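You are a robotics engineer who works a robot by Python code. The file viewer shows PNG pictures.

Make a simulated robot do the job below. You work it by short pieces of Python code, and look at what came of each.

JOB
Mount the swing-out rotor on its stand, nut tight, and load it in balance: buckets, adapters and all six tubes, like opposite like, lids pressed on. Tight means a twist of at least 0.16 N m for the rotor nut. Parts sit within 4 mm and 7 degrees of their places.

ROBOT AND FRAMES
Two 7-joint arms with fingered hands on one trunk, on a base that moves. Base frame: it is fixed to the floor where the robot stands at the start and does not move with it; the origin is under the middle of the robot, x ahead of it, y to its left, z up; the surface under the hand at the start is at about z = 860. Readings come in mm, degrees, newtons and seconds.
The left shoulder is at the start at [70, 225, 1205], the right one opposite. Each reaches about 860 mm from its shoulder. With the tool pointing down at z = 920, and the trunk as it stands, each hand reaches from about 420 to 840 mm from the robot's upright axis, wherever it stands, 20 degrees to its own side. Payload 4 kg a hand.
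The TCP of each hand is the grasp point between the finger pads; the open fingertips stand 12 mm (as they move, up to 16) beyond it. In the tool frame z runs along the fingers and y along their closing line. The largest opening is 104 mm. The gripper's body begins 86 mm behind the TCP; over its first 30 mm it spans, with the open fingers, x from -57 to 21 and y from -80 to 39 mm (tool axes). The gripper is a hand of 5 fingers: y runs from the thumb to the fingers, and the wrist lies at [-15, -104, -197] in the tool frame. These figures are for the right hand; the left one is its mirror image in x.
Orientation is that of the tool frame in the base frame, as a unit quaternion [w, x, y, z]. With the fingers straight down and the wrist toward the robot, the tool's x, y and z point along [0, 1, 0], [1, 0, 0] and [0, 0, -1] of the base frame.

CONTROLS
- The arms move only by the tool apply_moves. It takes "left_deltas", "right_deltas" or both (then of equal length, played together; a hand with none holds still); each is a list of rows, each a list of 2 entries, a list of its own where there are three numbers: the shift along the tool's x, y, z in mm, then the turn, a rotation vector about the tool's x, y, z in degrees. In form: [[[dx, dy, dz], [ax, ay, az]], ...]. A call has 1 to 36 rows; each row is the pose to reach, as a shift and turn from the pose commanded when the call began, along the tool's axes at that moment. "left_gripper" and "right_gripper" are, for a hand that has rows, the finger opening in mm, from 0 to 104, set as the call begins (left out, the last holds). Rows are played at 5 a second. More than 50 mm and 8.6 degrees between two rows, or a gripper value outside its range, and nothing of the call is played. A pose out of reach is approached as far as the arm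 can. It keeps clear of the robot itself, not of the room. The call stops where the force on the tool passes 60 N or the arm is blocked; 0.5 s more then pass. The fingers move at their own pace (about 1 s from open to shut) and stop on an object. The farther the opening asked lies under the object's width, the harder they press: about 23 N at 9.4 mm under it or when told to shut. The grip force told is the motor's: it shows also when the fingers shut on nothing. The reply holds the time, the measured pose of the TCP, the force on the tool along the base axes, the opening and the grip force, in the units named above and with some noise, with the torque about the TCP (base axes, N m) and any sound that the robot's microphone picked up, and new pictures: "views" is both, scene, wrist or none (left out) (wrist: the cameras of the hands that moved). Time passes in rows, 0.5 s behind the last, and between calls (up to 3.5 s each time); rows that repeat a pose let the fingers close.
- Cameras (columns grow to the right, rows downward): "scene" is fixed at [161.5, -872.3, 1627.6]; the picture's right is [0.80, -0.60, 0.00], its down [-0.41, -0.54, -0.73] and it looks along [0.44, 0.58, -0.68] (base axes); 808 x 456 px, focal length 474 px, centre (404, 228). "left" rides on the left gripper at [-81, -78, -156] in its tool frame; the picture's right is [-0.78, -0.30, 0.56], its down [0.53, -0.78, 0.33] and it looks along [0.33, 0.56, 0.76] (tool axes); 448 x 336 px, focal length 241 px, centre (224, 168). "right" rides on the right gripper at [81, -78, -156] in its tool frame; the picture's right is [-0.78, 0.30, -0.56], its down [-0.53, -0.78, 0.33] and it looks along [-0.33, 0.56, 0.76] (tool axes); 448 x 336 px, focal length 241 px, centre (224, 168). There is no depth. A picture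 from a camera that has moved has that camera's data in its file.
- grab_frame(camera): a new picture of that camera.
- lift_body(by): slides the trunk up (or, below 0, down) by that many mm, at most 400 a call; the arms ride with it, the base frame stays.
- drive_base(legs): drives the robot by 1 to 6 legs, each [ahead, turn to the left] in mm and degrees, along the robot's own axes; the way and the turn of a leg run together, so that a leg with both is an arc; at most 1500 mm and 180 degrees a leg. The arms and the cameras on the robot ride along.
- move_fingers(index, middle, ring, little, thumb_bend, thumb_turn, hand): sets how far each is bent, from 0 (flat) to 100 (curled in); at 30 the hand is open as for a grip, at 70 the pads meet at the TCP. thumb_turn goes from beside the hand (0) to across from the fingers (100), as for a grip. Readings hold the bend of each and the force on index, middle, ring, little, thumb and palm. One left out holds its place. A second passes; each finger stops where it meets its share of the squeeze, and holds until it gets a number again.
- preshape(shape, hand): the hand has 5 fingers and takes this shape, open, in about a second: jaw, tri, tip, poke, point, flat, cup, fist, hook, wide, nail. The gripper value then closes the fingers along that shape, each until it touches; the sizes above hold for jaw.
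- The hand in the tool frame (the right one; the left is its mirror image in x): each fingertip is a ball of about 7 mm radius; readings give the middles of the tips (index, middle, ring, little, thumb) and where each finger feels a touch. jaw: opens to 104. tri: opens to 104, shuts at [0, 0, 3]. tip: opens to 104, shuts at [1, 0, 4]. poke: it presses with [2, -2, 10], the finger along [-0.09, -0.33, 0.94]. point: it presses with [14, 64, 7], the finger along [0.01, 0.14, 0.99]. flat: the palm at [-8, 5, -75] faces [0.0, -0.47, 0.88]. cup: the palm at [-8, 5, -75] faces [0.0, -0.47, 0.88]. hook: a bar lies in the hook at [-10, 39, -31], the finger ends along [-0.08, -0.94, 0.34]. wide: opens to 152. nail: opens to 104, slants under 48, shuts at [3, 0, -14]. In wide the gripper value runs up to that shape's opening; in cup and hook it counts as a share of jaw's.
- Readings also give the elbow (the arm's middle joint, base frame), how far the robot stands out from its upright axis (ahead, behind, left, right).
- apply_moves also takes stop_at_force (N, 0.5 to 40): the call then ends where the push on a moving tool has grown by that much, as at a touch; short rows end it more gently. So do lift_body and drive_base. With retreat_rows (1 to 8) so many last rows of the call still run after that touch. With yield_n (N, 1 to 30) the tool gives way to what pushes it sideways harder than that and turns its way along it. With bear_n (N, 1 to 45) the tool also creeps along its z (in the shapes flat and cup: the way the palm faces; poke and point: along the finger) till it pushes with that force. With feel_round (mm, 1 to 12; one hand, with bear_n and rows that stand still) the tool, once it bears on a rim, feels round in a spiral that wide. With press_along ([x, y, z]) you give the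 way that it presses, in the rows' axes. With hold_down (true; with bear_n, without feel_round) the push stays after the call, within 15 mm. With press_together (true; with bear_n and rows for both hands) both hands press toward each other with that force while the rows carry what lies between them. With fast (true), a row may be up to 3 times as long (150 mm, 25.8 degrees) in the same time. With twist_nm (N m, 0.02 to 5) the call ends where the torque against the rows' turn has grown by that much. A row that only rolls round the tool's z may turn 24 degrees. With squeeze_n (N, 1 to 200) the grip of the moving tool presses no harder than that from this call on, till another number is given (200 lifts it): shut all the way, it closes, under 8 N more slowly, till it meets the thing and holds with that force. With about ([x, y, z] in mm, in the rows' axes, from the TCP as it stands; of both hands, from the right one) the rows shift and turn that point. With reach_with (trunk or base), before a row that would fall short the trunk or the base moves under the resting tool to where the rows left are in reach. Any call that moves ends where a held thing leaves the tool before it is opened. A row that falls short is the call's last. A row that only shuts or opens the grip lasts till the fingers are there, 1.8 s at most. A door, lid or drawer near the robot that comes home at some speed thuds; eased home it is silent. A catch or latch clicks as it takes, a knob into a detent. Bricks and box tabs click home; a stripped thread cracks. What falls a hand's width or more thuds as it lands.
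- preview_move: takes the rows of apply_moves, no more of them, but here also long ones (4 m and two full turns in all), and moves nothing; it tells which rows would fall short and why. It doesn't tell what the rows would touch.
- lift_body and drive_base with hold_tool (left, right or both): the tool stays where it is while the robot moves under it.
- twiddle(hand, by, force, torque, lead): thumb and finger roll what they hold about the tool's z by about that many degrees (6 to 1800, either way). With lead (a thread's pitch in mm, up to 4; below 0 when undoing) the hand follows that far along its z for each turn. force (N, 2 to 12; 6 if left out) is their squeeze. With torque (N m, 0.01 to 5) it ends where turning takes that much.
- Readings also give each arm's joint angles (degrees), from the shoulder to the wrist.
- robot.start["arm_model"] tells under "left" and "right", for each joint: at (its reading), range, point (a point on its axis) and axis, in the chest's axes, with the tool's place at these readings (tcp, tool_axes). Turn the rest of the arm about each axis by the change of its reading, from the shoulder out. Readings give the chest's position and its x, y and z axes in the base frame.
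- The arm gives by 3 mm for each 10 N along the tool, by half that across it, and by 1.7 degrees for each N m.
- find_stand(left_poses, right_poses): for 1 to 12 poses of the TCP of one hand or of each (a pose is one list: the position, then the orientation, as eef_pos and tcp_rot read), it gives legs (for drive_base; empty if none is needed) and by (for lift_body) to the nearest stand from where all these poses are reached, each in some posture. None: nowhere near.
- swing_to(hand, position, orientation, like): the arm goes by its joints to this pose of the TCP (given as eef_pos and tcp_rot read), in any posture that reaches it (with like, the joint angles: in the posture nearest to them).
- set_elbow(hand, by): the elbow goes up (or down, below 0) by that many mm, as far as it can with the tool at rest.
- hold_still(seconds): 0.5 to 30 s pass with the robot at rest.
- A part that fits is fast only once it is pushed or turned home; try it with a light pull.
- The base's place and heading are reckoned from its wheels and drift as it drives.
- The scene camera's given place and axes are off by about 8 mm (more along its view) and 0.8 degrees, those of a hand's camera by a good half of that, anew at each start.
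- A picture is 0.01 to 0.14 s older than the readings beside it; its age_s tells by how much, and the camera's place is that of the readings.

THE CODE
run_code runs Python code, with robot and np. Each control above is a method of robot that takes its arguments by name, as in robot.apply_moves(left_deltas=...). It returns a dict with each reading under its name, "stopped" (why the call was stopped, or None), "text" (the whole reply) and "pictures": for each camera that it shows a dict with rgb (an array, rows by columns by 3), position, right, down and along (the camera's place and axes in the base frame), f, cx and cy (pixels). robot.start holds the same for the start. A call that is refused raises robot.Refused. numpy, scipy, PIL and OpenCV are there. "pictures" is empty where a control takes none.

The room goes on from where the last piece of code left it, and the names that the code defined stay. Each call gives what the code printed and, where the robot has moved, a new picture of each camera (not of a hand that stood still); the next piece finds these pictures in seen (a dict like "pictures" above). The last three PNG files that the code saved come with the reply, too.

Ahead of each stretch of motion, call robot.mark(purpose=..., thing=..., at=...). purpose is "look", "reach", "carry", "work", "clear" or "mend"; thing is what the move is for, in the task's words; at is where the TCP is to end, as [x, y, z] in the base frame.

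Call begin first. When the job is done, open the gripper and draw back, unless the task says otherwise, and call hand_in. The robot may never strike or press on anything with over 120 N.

Request:
begin()

```text
The code runs in /workdir/runs/start0.
time: 0.0
left_eef_pos: [596.9, 59.0, 1207.7]
left_tcp_rot: [0.0, 0.707, 0.707, 0.0]
left_wrist_force: [-0.7, -0.9, 0.2]
left_moment: [0.02, 0.02, 0.0]
left_gripper_width: 103.7
left_gripper_force: 0.1
left_shape: jaw
left_bend: [30.0, 30.0, 30.0, 30.0, 30.0, 97.0]
left_finger forces: [0.1, 0.0, 0.0, 0.0, 0.1, 0.0]
left_fingertips: [[-6.1, 58.4, 2.9], [10.5, 59.3, 3.8], [28.8, 60.1, -0.1], [42.4, 57.2, -19.2], [0.3, -59.5, 2.2]]
left_joint angles: [104.3, 22.5, -74.2, 87.1, -111.3, 95.2, -119.4]
left_elbow: [372.1, 334.5, 1289.0]
right_eef_pos: [366.6, -361.1, 1178.3]
right_tcp_rot: [-0.001, 0.707, 0.707, 0.001]
right_wrist_force: [0.3, -0.7, -0.7]
right_moment: [0.02, -0.02, -0.01]
right_gripper_width: 103.4
right_gripper_force: 0.1
right_shape: jaw
right_bend: [30.0, 30.0, 30.0, 30.0, 30.0, 97.0]
right_finger forces: [0.0, 0.0, 0.0, 0.1, 0.0, 0.1]
right_fingertips: [[6.2, 58.7, 3.4], [-11.7, 59.1, 4.2], [-27.7, 59.2, -0.6], [-42.6, 56.3, -19.1], [-0.3, -59.3, 2.0]]
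right_joint angles: [34.7, 128.2, -14.9, 132.0, 111.6, -53.6, 30.4]
right_elbow: [-27.0, -488.4, 1383.8]
trunk travel left (down, up): [-700.0, 240.0]
robot x, y, heading: [-0.5, 0.4, -0.0]
stands out: [674.0, 270.0, 407.0, 567.0]
chest position: [-0.8, -0.9, 1204.0]
chest axes: [[1.0, 0.0, -0.0002], [0.0, 1.0, 0.0001], [0.0002, -0.0001, 1.0]]
at 0 s; pictures: scene, right, left
```

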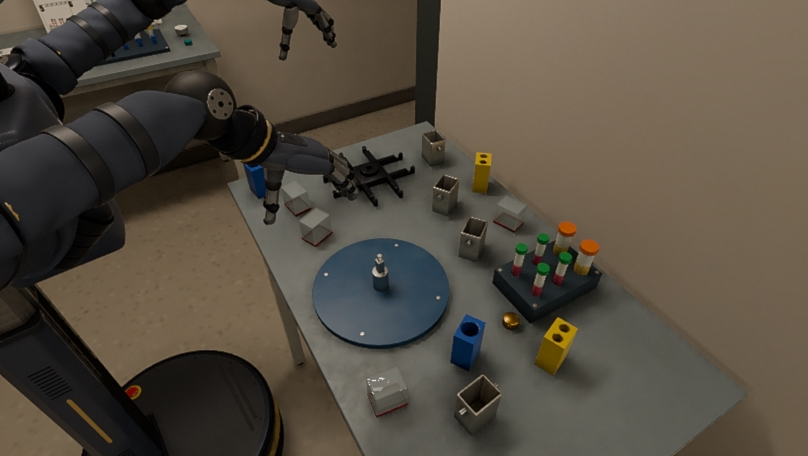

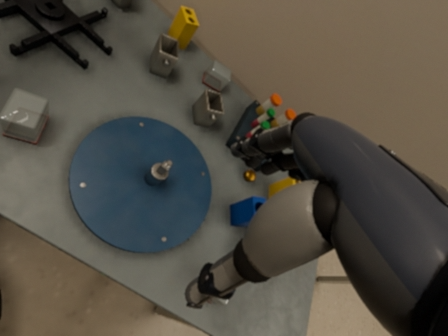

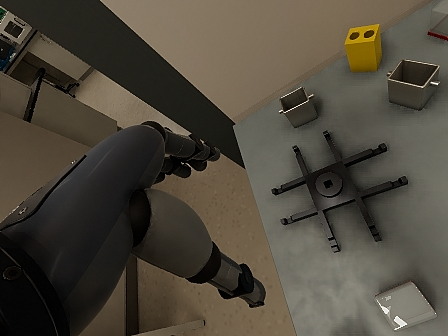

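```python
import numpy as np, cv2
from PIL import Image
print(robot.start.keys())
for k,p in robot.start['pictures'].items():
    print(k, {kk:(vv if kk!='rgb' else vv.shape) for kk,vv in p.items()})
print(robot.start['arm_model'])
P0=robot.start['pictures']
def crop(p,box,scale,name):
    im=Image.fromarray(p['rgb']).crop(box)
    im=im.resize((int(im.width*scale),int(im.height*scale)),Image.LANCZOS)
    im.save(name)
crop(P0['scene'],(220,110,620,456),3.5,'s1.png')
crop(P0['left'],(0,0,448,336),3,'l1.png')
crop(P0['right'],(0,0,448,336),3,'r1.png')
```

```text
dict_keys(['stopped', 'text', 'time', 'left_eef_pos', 'left_tcp_rot', 'left_wrist_force', 'left_moment', 'left_gripper_width', 'left_gripper_force', 'left_shape', 'left_bend', 'left_finger forces', 'left_fingertips', 'left_joint angles', 'left_elbow', 'right_eef_pos', 'right_tcp_rot', 'right_wrist_force', 'right_moment', 'right_gripper_width', 'right_gripper_force', 'right_shape', 'right_bend', 'right_finger forces', 'right_fingertips', 'right_joint angles', 'right_elbow', 'trunk travel left (down, up)', 'robot x, y, heading', 'stands out', 'chest position', 'chest axes', 'pictures', 'arm_model'])
scene {'position': array([ 161.5, -872.3, 1627.6]), 'right': array([ 0.7987, -0.6018,  0.    ]), 'down': array([-0.4104, -0.5446, -0.7315]), 'along': array([ 0.4402,  0.5842, -0.6819]), 'f': 474.1, 'cx': 404.0, 'cy': 228.0, 'age_s': 0.028, 'rgb': (456, 808, 3)}
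right {'position': array([ 289.1, -280.4, 1335.2]), 'right': array([ 0.2961, -0.7767,  0.5558]), 'down': array([-0.7778, -0.5339, -0.3318]), 'along': array([ 0.5544, -0.334 , -0.7623]), 'f': 241.0, 'cx': 224.0, 'cy': 168.0, 'age_s': 0.023, 'rgb': (336, 448, 3)}
left {'position': array([ 520. ,  -22.6, 1362.7]), 'right': array([-0.2968, -0.776 , -0.5564]), 'down': array([-0.7774,  0.5348, -0.3312]), 'along': array([ 0.5546,  0.3343, -0.7621]), 'f': 241.0, 'cx': 224.0, 'cy': 168.0, 'age_s': 0.043, 'rgb': (336, 448, 3)}
{'left': {'at': [104.26, 22.53, -74.18, 87.07, -111.33, 95.19, -119.37], 'range': [[-66.0, 170.0], [-23.0, 147.0], [-147.0, 147.0], [2.0, 144.0], [-164.0, 164.0], [-115.0, 115.0], [-172.0, 172.0]], 'point': [[69.8, 155.1, 0.1], [69.8, 225.1, 0.1], [158.4, 263.1, 22.6], [371.0, 333.8, 82.3], [421.9, 256.3, 122.8], [492.6, 73.3, 200.0], [525.7, 73.3, 156.1]], 'axis': [[0.0, -1.0, 0.0001], [-0.2464, 0.0001, 0.9692], [-0.8952, -0.3832, -0.2276], [0.3383, -0.2519, -0.9067], [-0.3355, 0.8679, -0.3663], [0.6959, 0.4904, 0.5246], [-0.602, 0.0001, 0.7985]], 'slides': [False, False, False, False, False, False, False], 'tcp': [597.1, 58.3, 2.8], 'tool_axes': [[0.0, 1.0, -0.0001], [1.0, 0.0, 0.0002], [0.0002, -0.0001, -1.0]]}, 'right': {'at': [34.67, 128.16, -14.93, 131.98, 111.64, -53.64, 30.39], 'range': [[-66.0, 170.0], [-23.0, 147.0], [-147.0, 147.0], [2.0, 144.0], [-164.0, 164.0], [-115.0, 115.0], [-172.0, 172.0]], 'point': [[69.8, -154.9, 0.1], [69.8, -224.9, 0.1], [35.0, -302.7, 50.4], [-28.0, -487.5, 175.5], [69.4, -460.9, 182.7], [261.5, -375.0, 171.1], [294.6, -375.0, 127.2]], 'axis': [[0.0, -1.0, 0.0001], [-0.8223, -0.0001, -0.569], [-0.3516, -0.7862, 0.5082], [-0.2203, 0.5971, 0.7713], [0.9115, 0.4075, -0.0551], [0.404, -0.8625, 0.3049], [0.6023, -0.0001, -0.7983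]], 'slides': [False, False, False, False, False, False, False], 'tcp': [366.1, -360.0, -26.1], 'tool_axes': [[-0.0002, 1.0, -0.0003], [1.0, 0.0002, 0.0006], [0.0006, -0.0003, -1.0]]}}
at 0 s; pictures: s1.png, l1.png, r1.png
```

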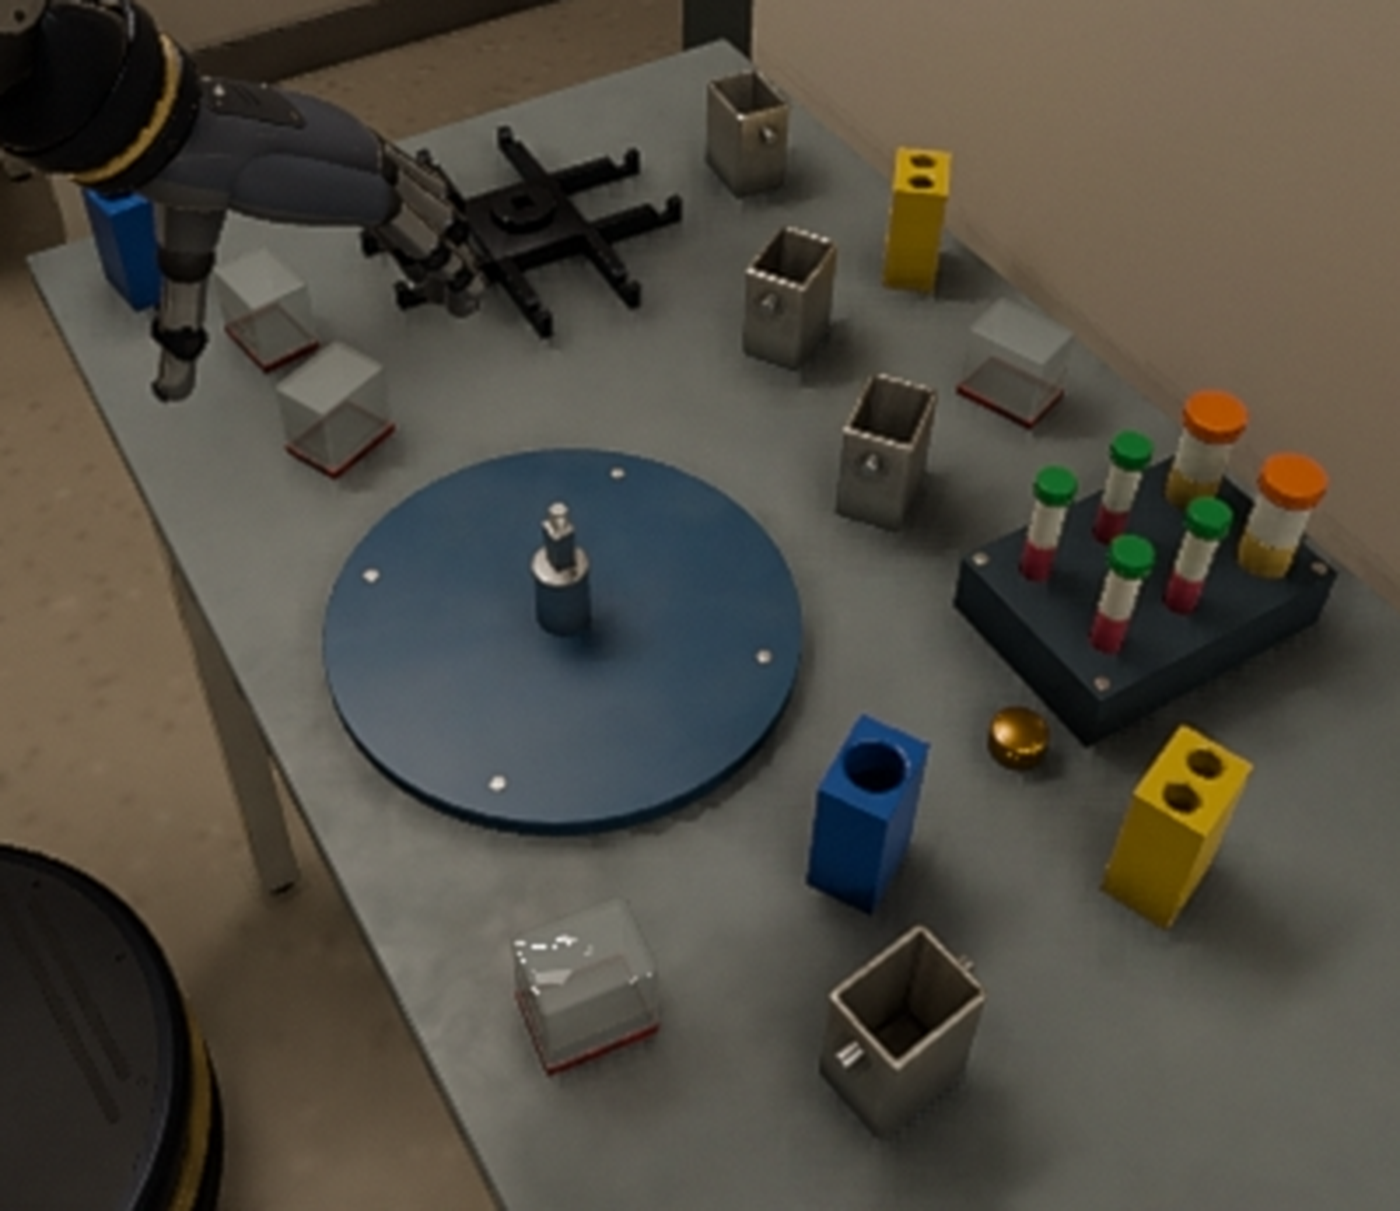

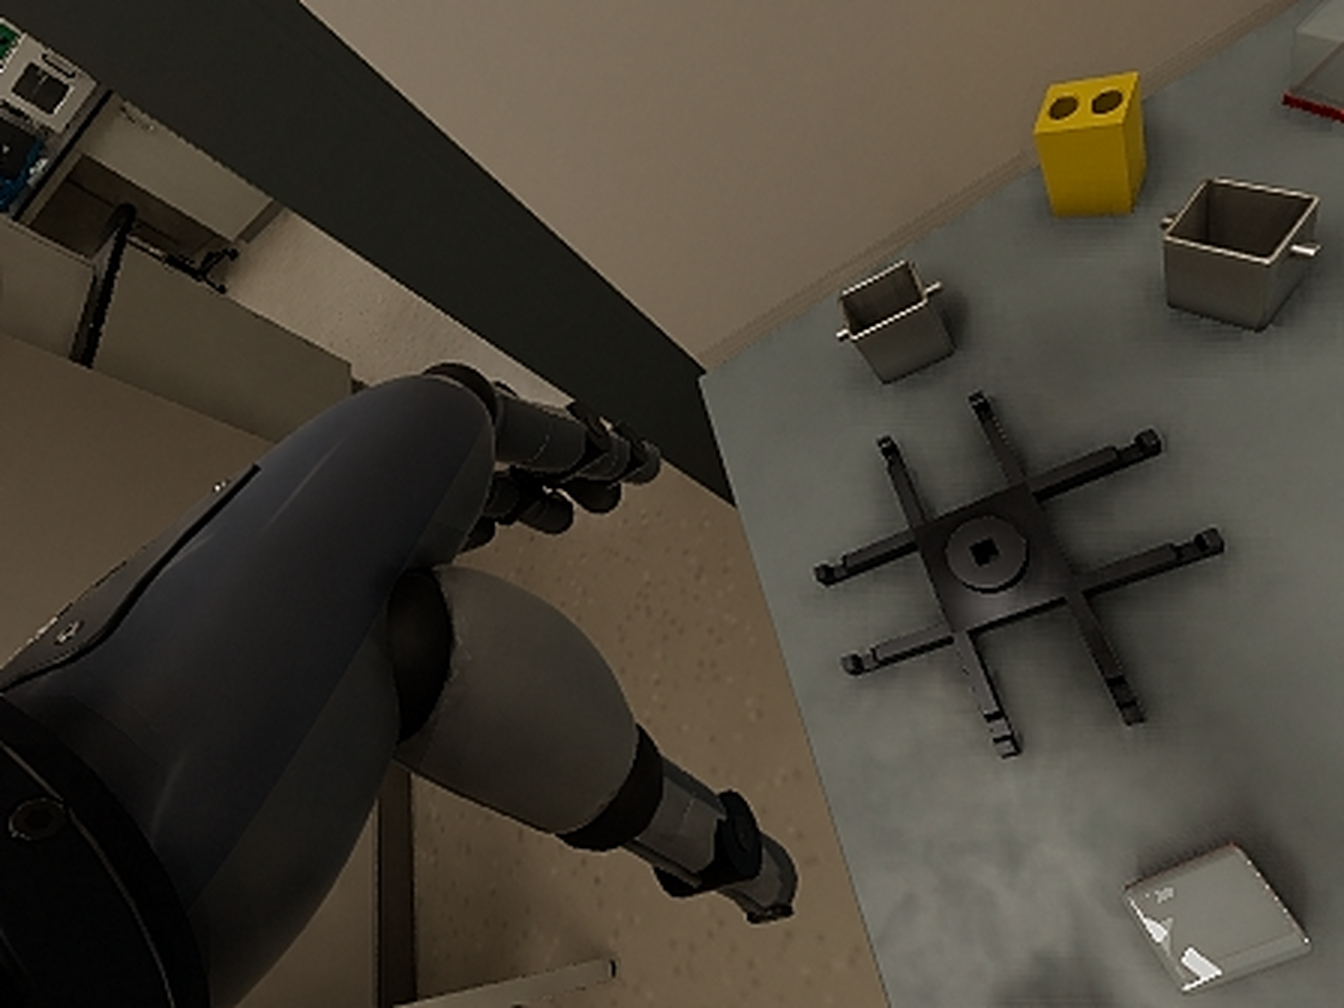

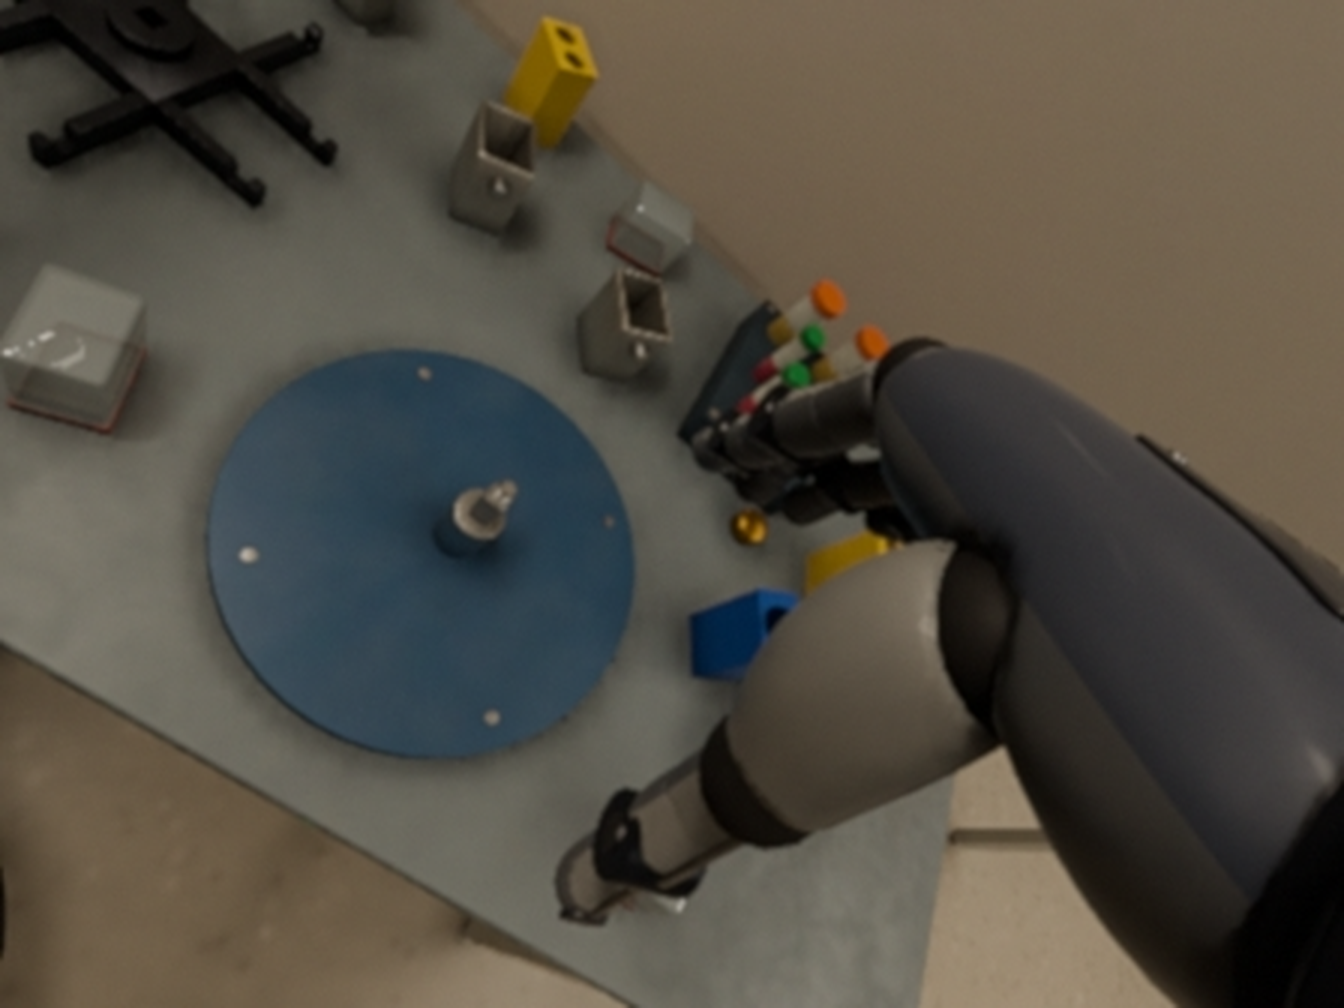

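```python
import pickle, time
def avg(cam,n=8):
    ps=[]
    for i in range(n):
        r=robot.grab_frame(camera=cam)
        p=r['pictures'][cam] if 'pictures' in r else r
        ps.append(p)
    q=dict(ps[0])
    q['rgbf']=np.mean([p['rgb'].astype(float) for p in ps],0)
    q['rgb']=np.clip(q['rgbf']+0.5,0,255).astype(np.uint8)
    for k in ['position','right','down','along']:
        q[k]=np.mean([p[k] for p in ps],0)
    q['n']=n
    q['sd']=np.std([p['rgb'].astype(float) for p in ps],0).mean()
    q['possd']=np.std([p['position'] for p in ps],0)
    return q
t=time.time()
S0=avg('scene',10); L0=avg('left',10); R0=avg('right',10)
print(time.time()-t)
for q in (S0,L0,R0): print(q['sd'],q['possd'],q['position'],q['right'],q['down'],q['along'])
def show(p,box,scale,name,gain=1.0,gamma=1.0,grid=10,pts=None,lines=None):
    a=p['rgbf'] if 'rgbf' in p else p['rgb'].astype(float)
    a=np.clip(255*(np.clip(a*gain,0,255)/255)**gamma,0,255).astype(np.uint8)
    x0,y0,x1,y1=box
    im=Image.fromarray(a).crop(box)
    im=np.array(im.resize((int(im.width*scale),int(im.height*scale)),Image.BICUBIC))
    # coords: pixel (i) covers [i,i+1]
    if grid:
        for x in range((x0//grid+1)*grid,x1,grid):
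            X=int((x-x0)*scale); cv2.line(im,(X,0),(X,8),(255,255,0),1); cv2.putText(im,str(x),(X-12,20),cv2.FONT_HERSHEY_SIMPLEX,0.4,(255,255,0),1)
        for y in range((y0//grid+1)*grid,y1,grid):
            Y=int((y-y0)*scale); cv2.line(im,(0,Y),(8,Y),(255,255,0),1); cv2.putText(im,str(y),(10,Y+4),cv2.FONT_HERSHEY_SIMPLEX,0.4,(255,255,0),1)
    if lines is not None:
        for l in lines:
            l=np.array(l,float)
            q=((l-[x0,y0])*scale*16).astype(np.int32)
            cv2.polylines(im,[q],False,(0,255,0),1,cv2.LINE_AA,4)
    if pts is not None:
        for u,v in pts:
            cv2.drawMarker(im,(int(round((u-x0)*scale)),int(round((v-y0)*scale))),(255,0,255),cv2.MARKER_CROSS,9,1)
    Image.fromarray(im).save(name)
show(S0,(300,220,460,360),8,'a.png',gain=1.4)
show(S0,(480,205,620,345),8,'b.png',gain=1.4)
show(L0,(260,110,420,270),7,'c.png',gain=1.3,gamma=0.7)
```

```text
8.311098098754883
0.7044047815691065 [0.00000000e+00 0.00000000e+00 2.27373675e-13] [ 161.5 -872.3 1627.6] [ 0.7987 -0.6018  0.    ] [-0.4104 -0.5446 -0.7315] [ 0.4402  0.5842 -0.6819]
3.067276456306812 [0.00000000e+00 3.55271368e-15 2.27373675e-13] [ 520.   -22.6 1362.7] [-0.2968 -0.776  -0.5564] [-0.7774  0.5348 -0.3312] [ 0.5546  0.3343 -0.7621]
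3.77399270614202 [5.68434189e-14 5.68434189e-14 2.27373675e-13] [ 289.1 -280.4 1335.2] [ 0.2961 -0.7767  0.5558] [-0.7778 -0.5339 -0.3318] [ 0.5544 -0.334  -0.7623]
at 0 s; pictures: a.png, b.png, c.png
```

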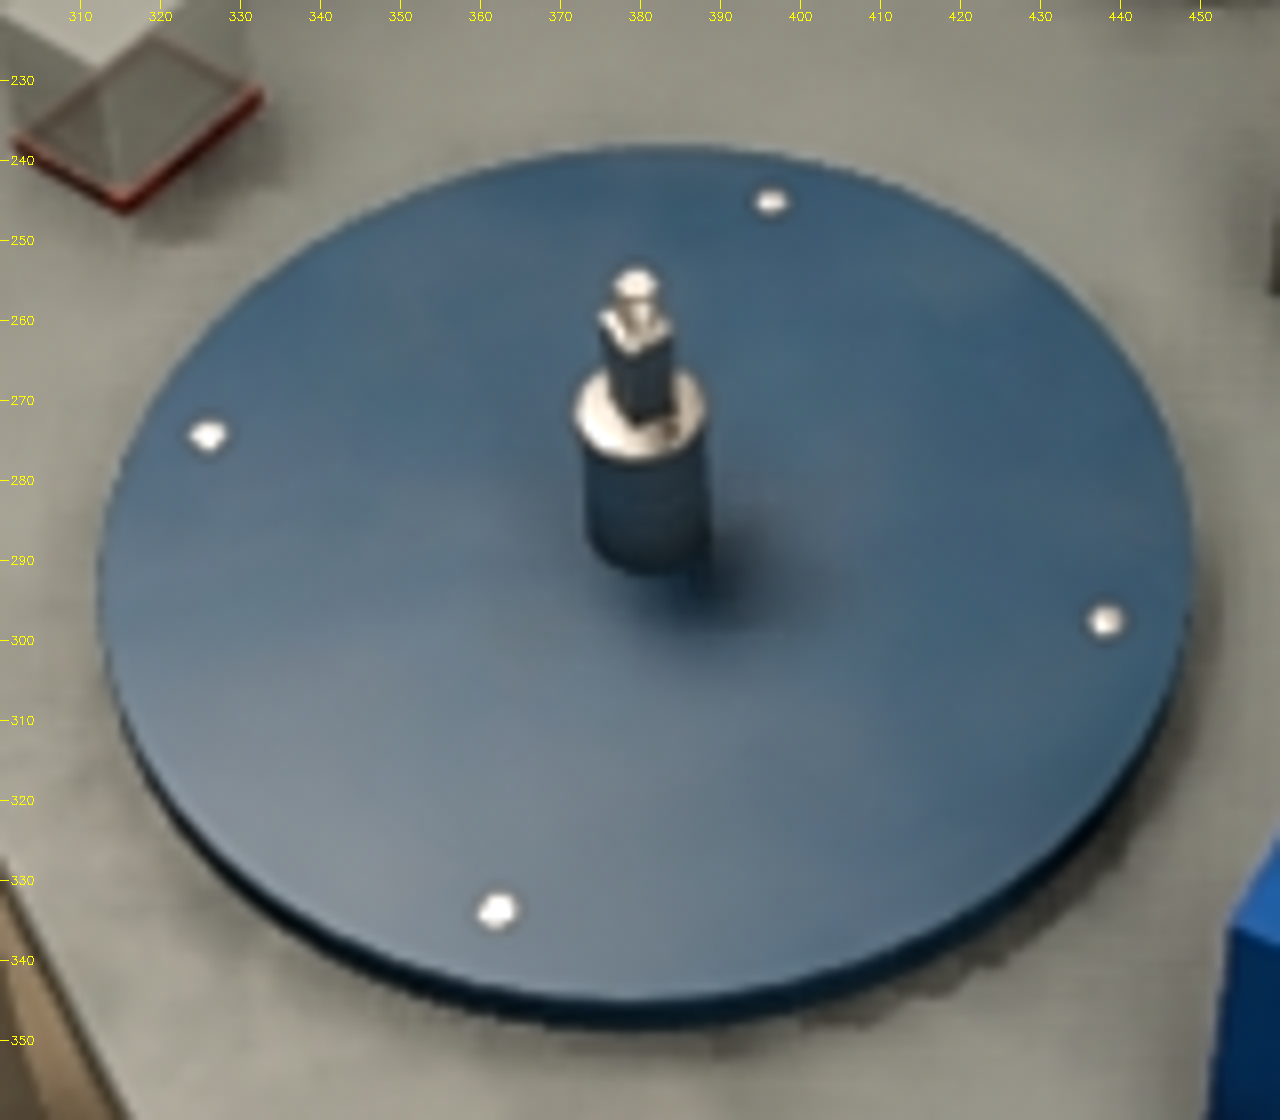

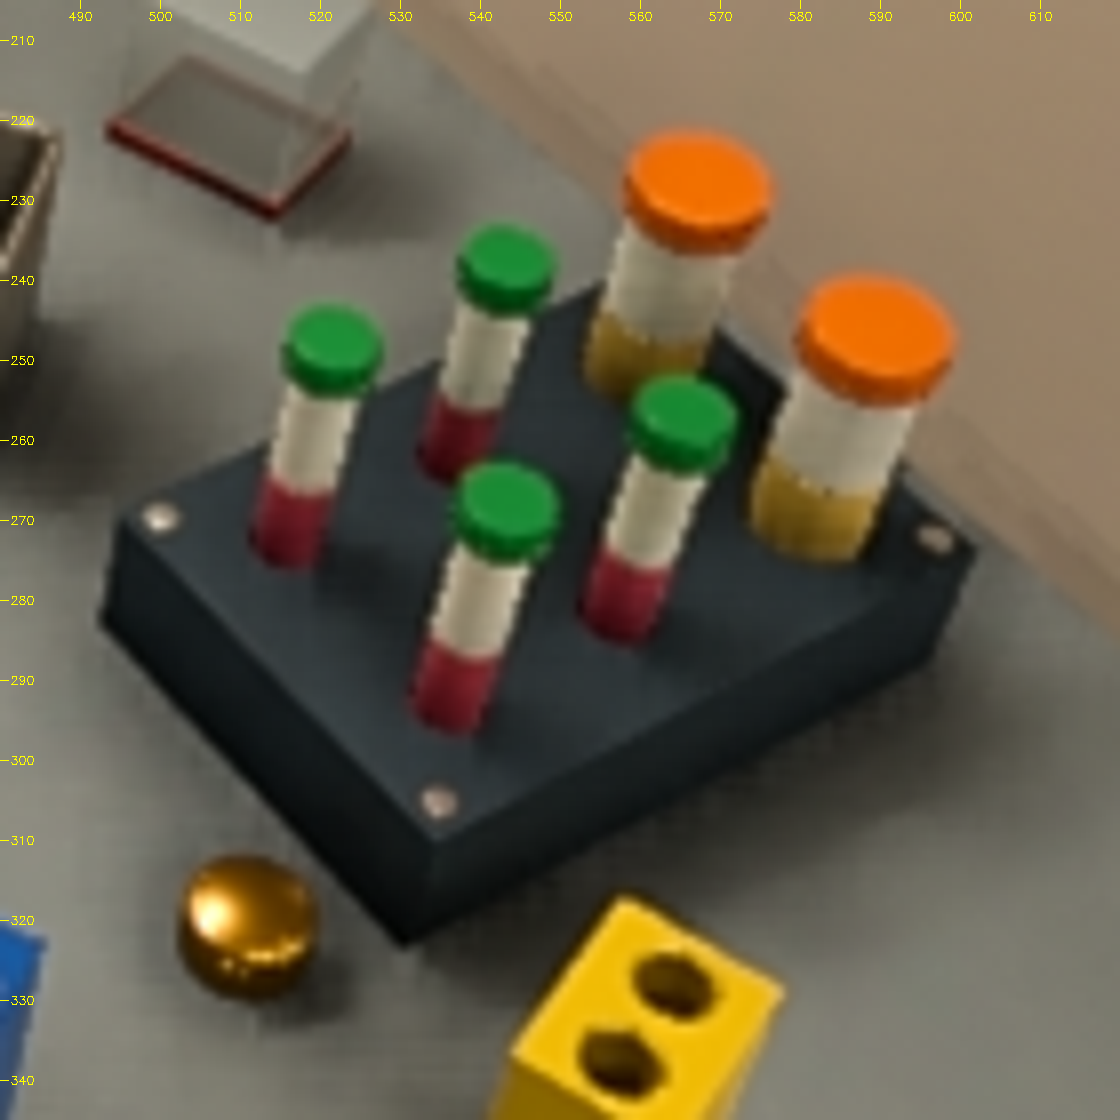

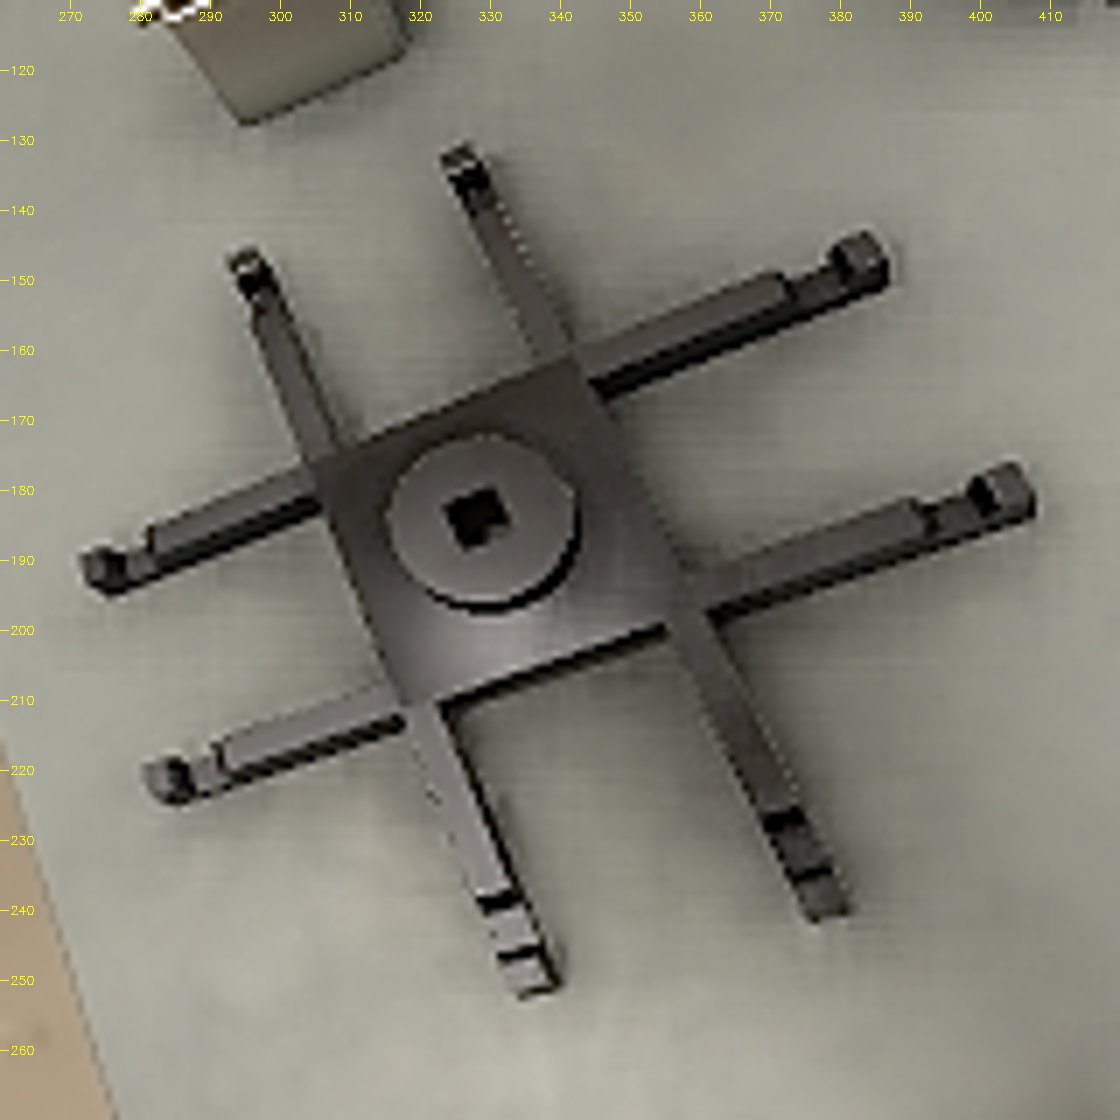

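```python
show(S0,(320,115,450,225),10,'a.png',gain=1.6,gamma=0.8)
show(S0,(420,140,540,270),9,'b.png',gain=1.4)
show(S0,(355,305,590,445),6,'c.png',gain=1.4)
```

```text
at 0 s; pictures: a.png, b.png, c.png
```

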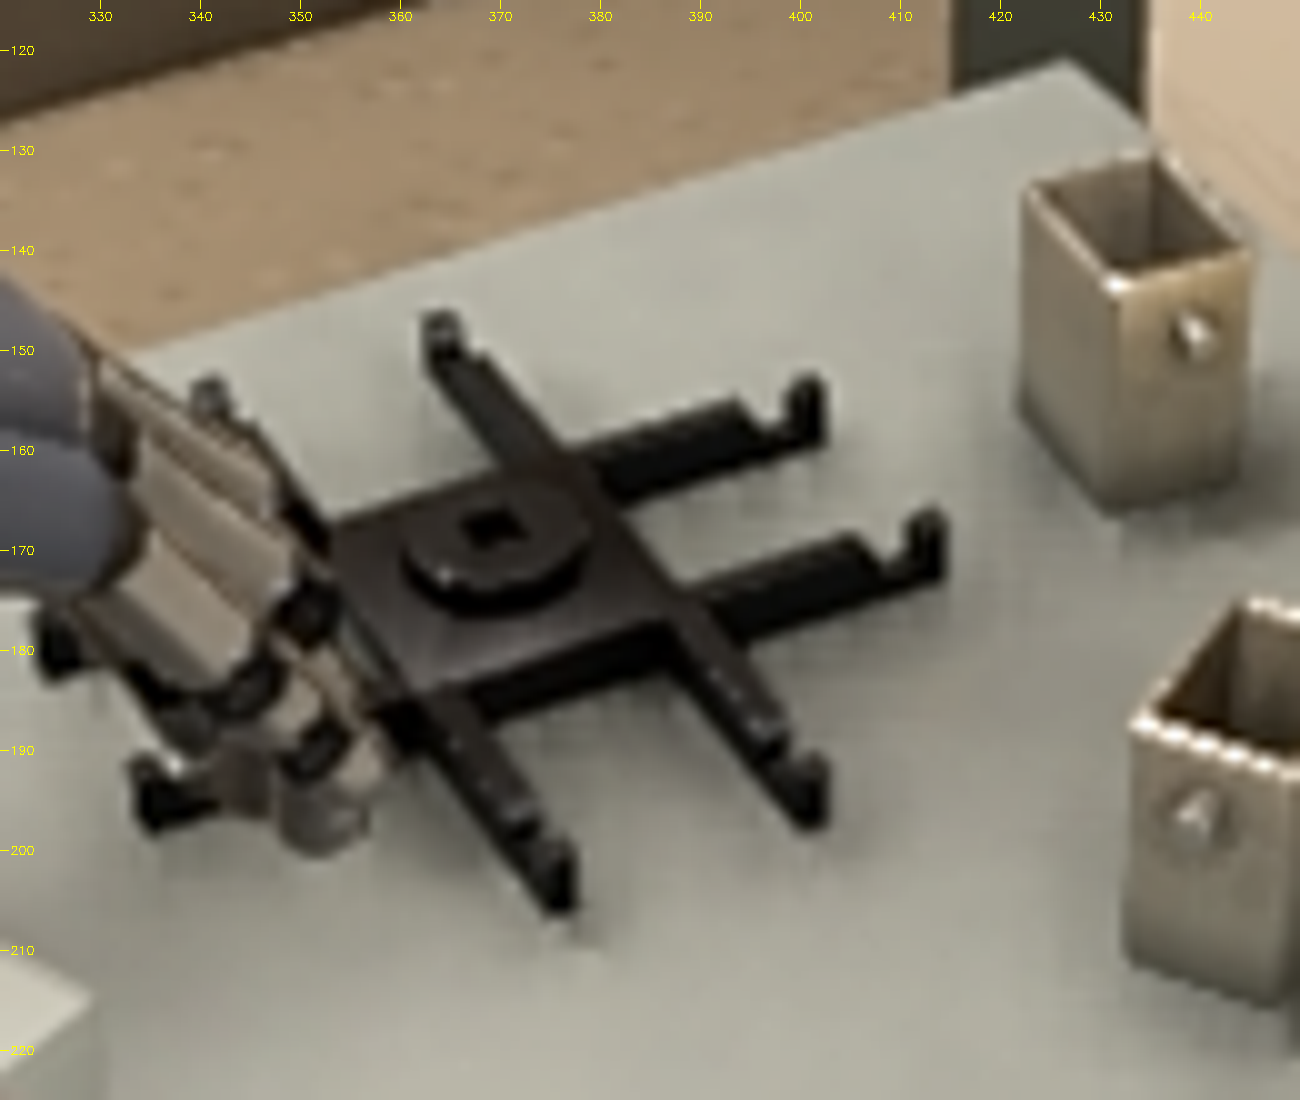

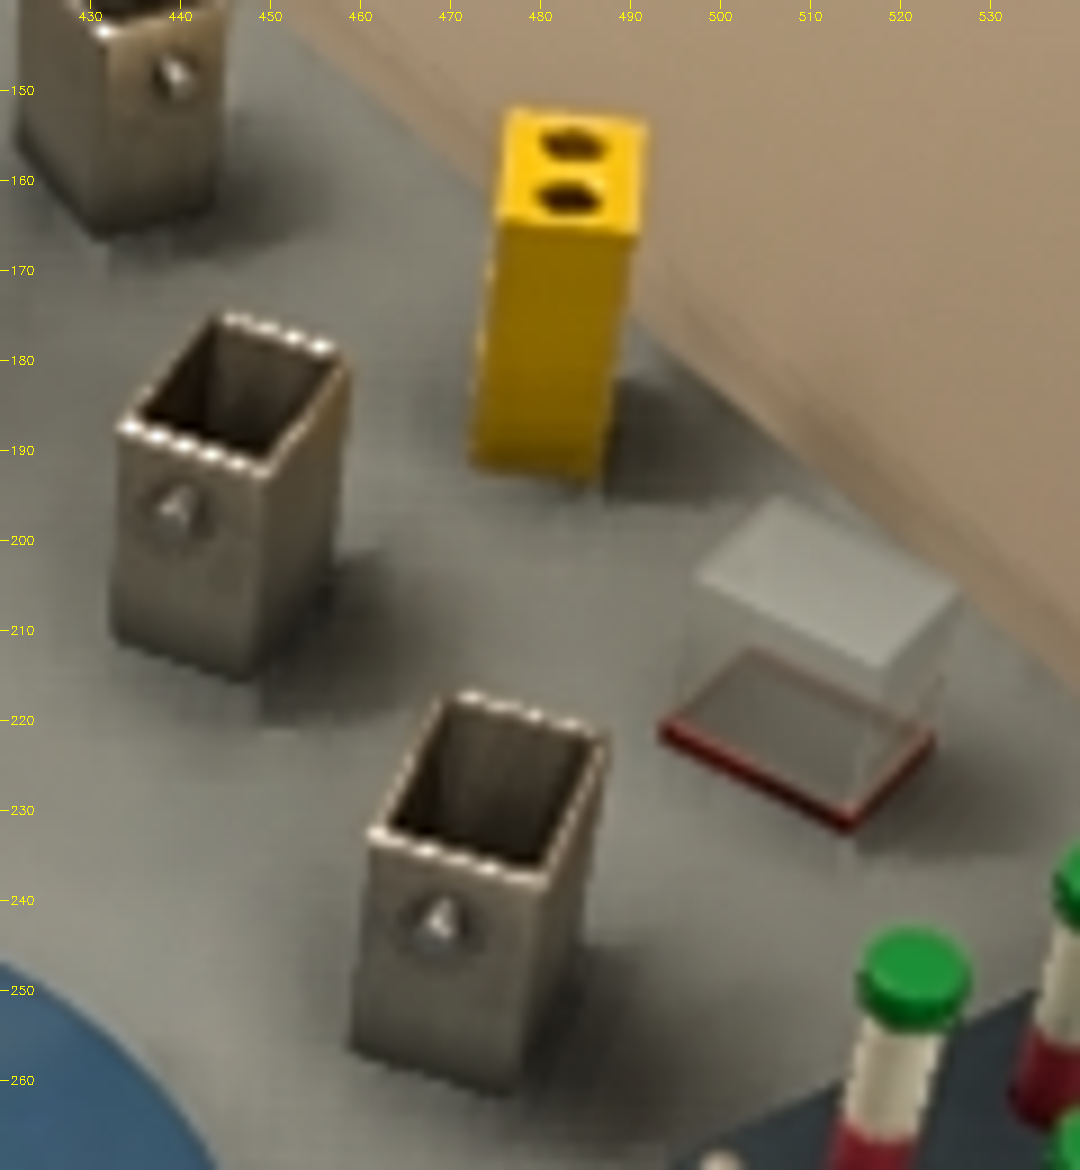

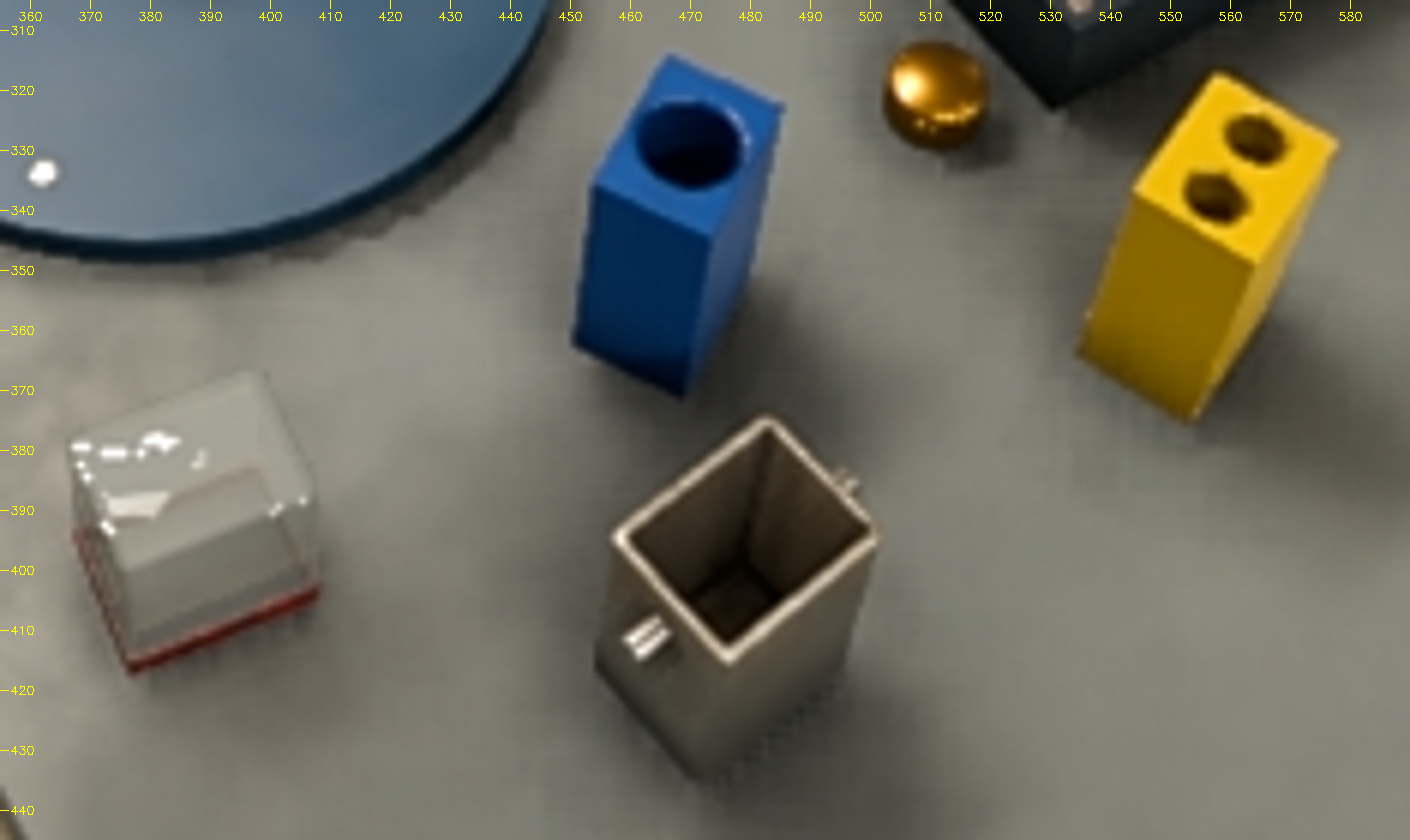

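```python
show(R0,(0,0,240,150),6,'a.png',gain=1.6,gamma=0.8)
show(R0,(60,85,300,260),6,'b.png',gain=1.6)
show(L0,(270,0,448,135),8,'c.png',gain=1.5,gamma=0.9)
```

```text
at 0 s; pictures: a.png, b.png, c.png
```

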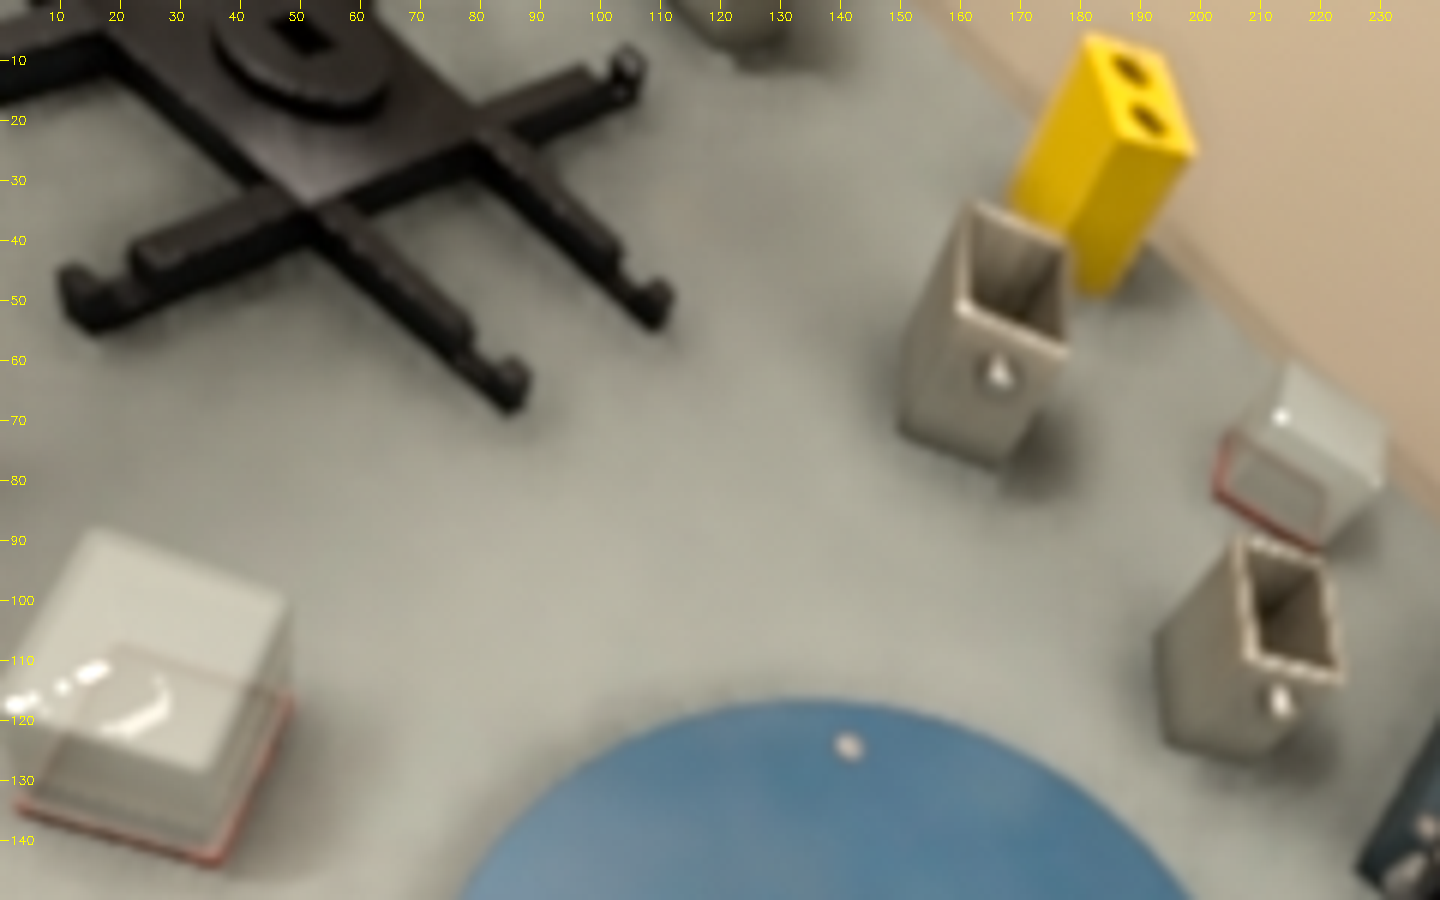

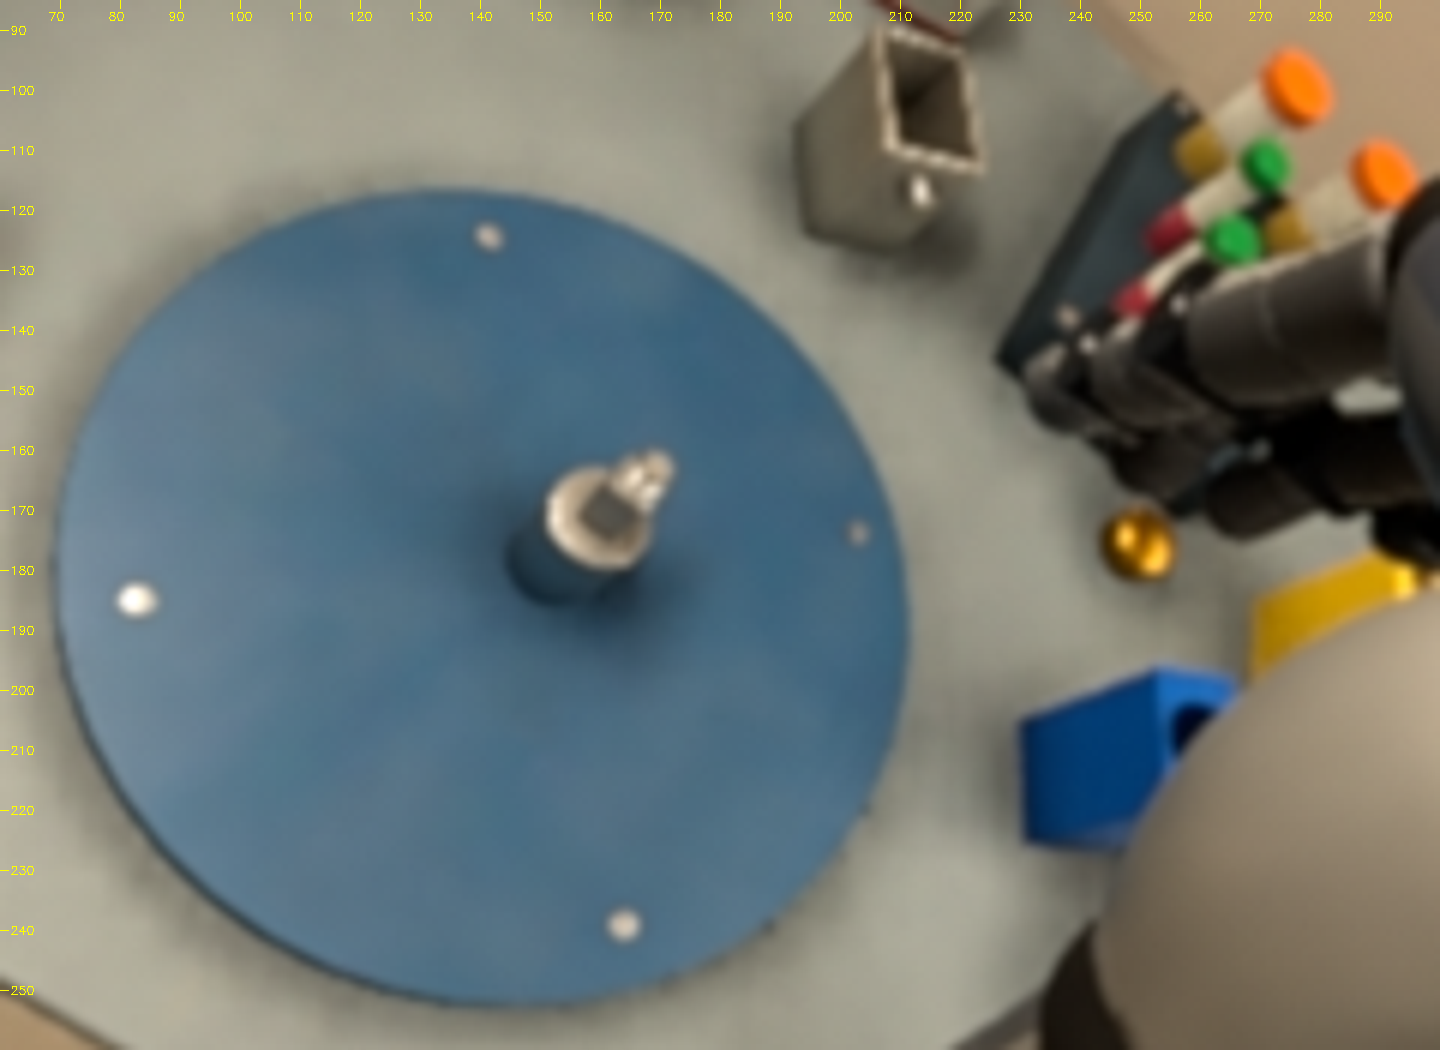

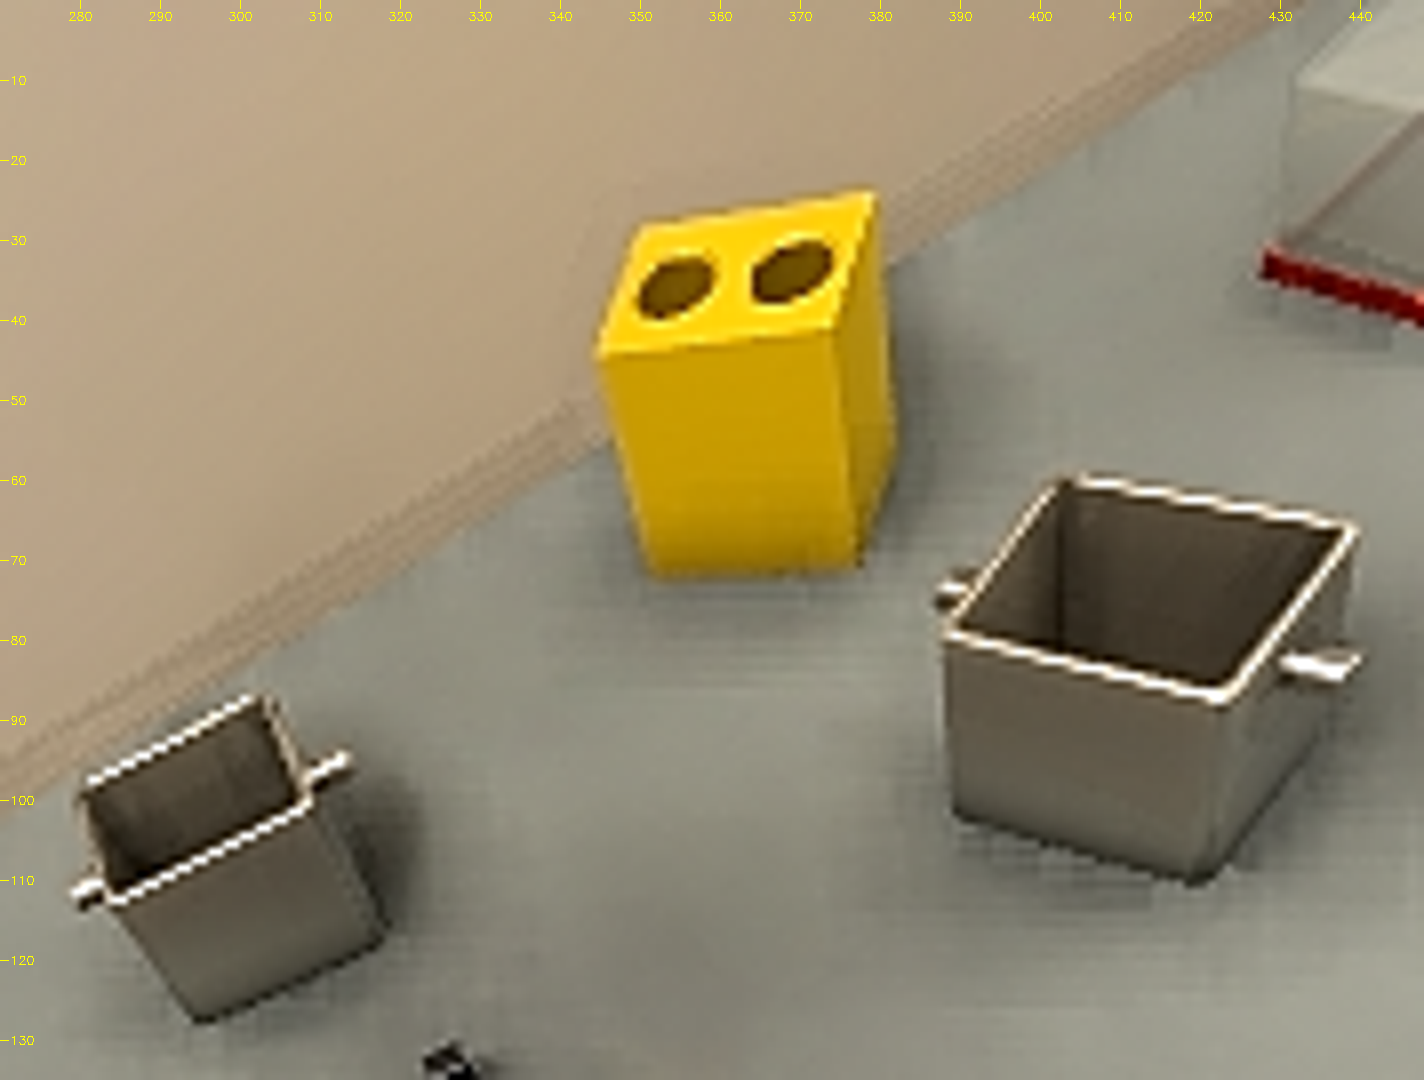

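```python
show(S0,(220,145,350,255),10,'a.png',gain=1.6,gamma=0.9)
show(L0,(340,250,448,336),10,'b.png',gain=1.6)
show(R0,(150,230,340,336),7,'c.png',gain=1.5,gamma=0.9)
```

```text
at 0 s; pictures: a.png, b.png, c.png
```

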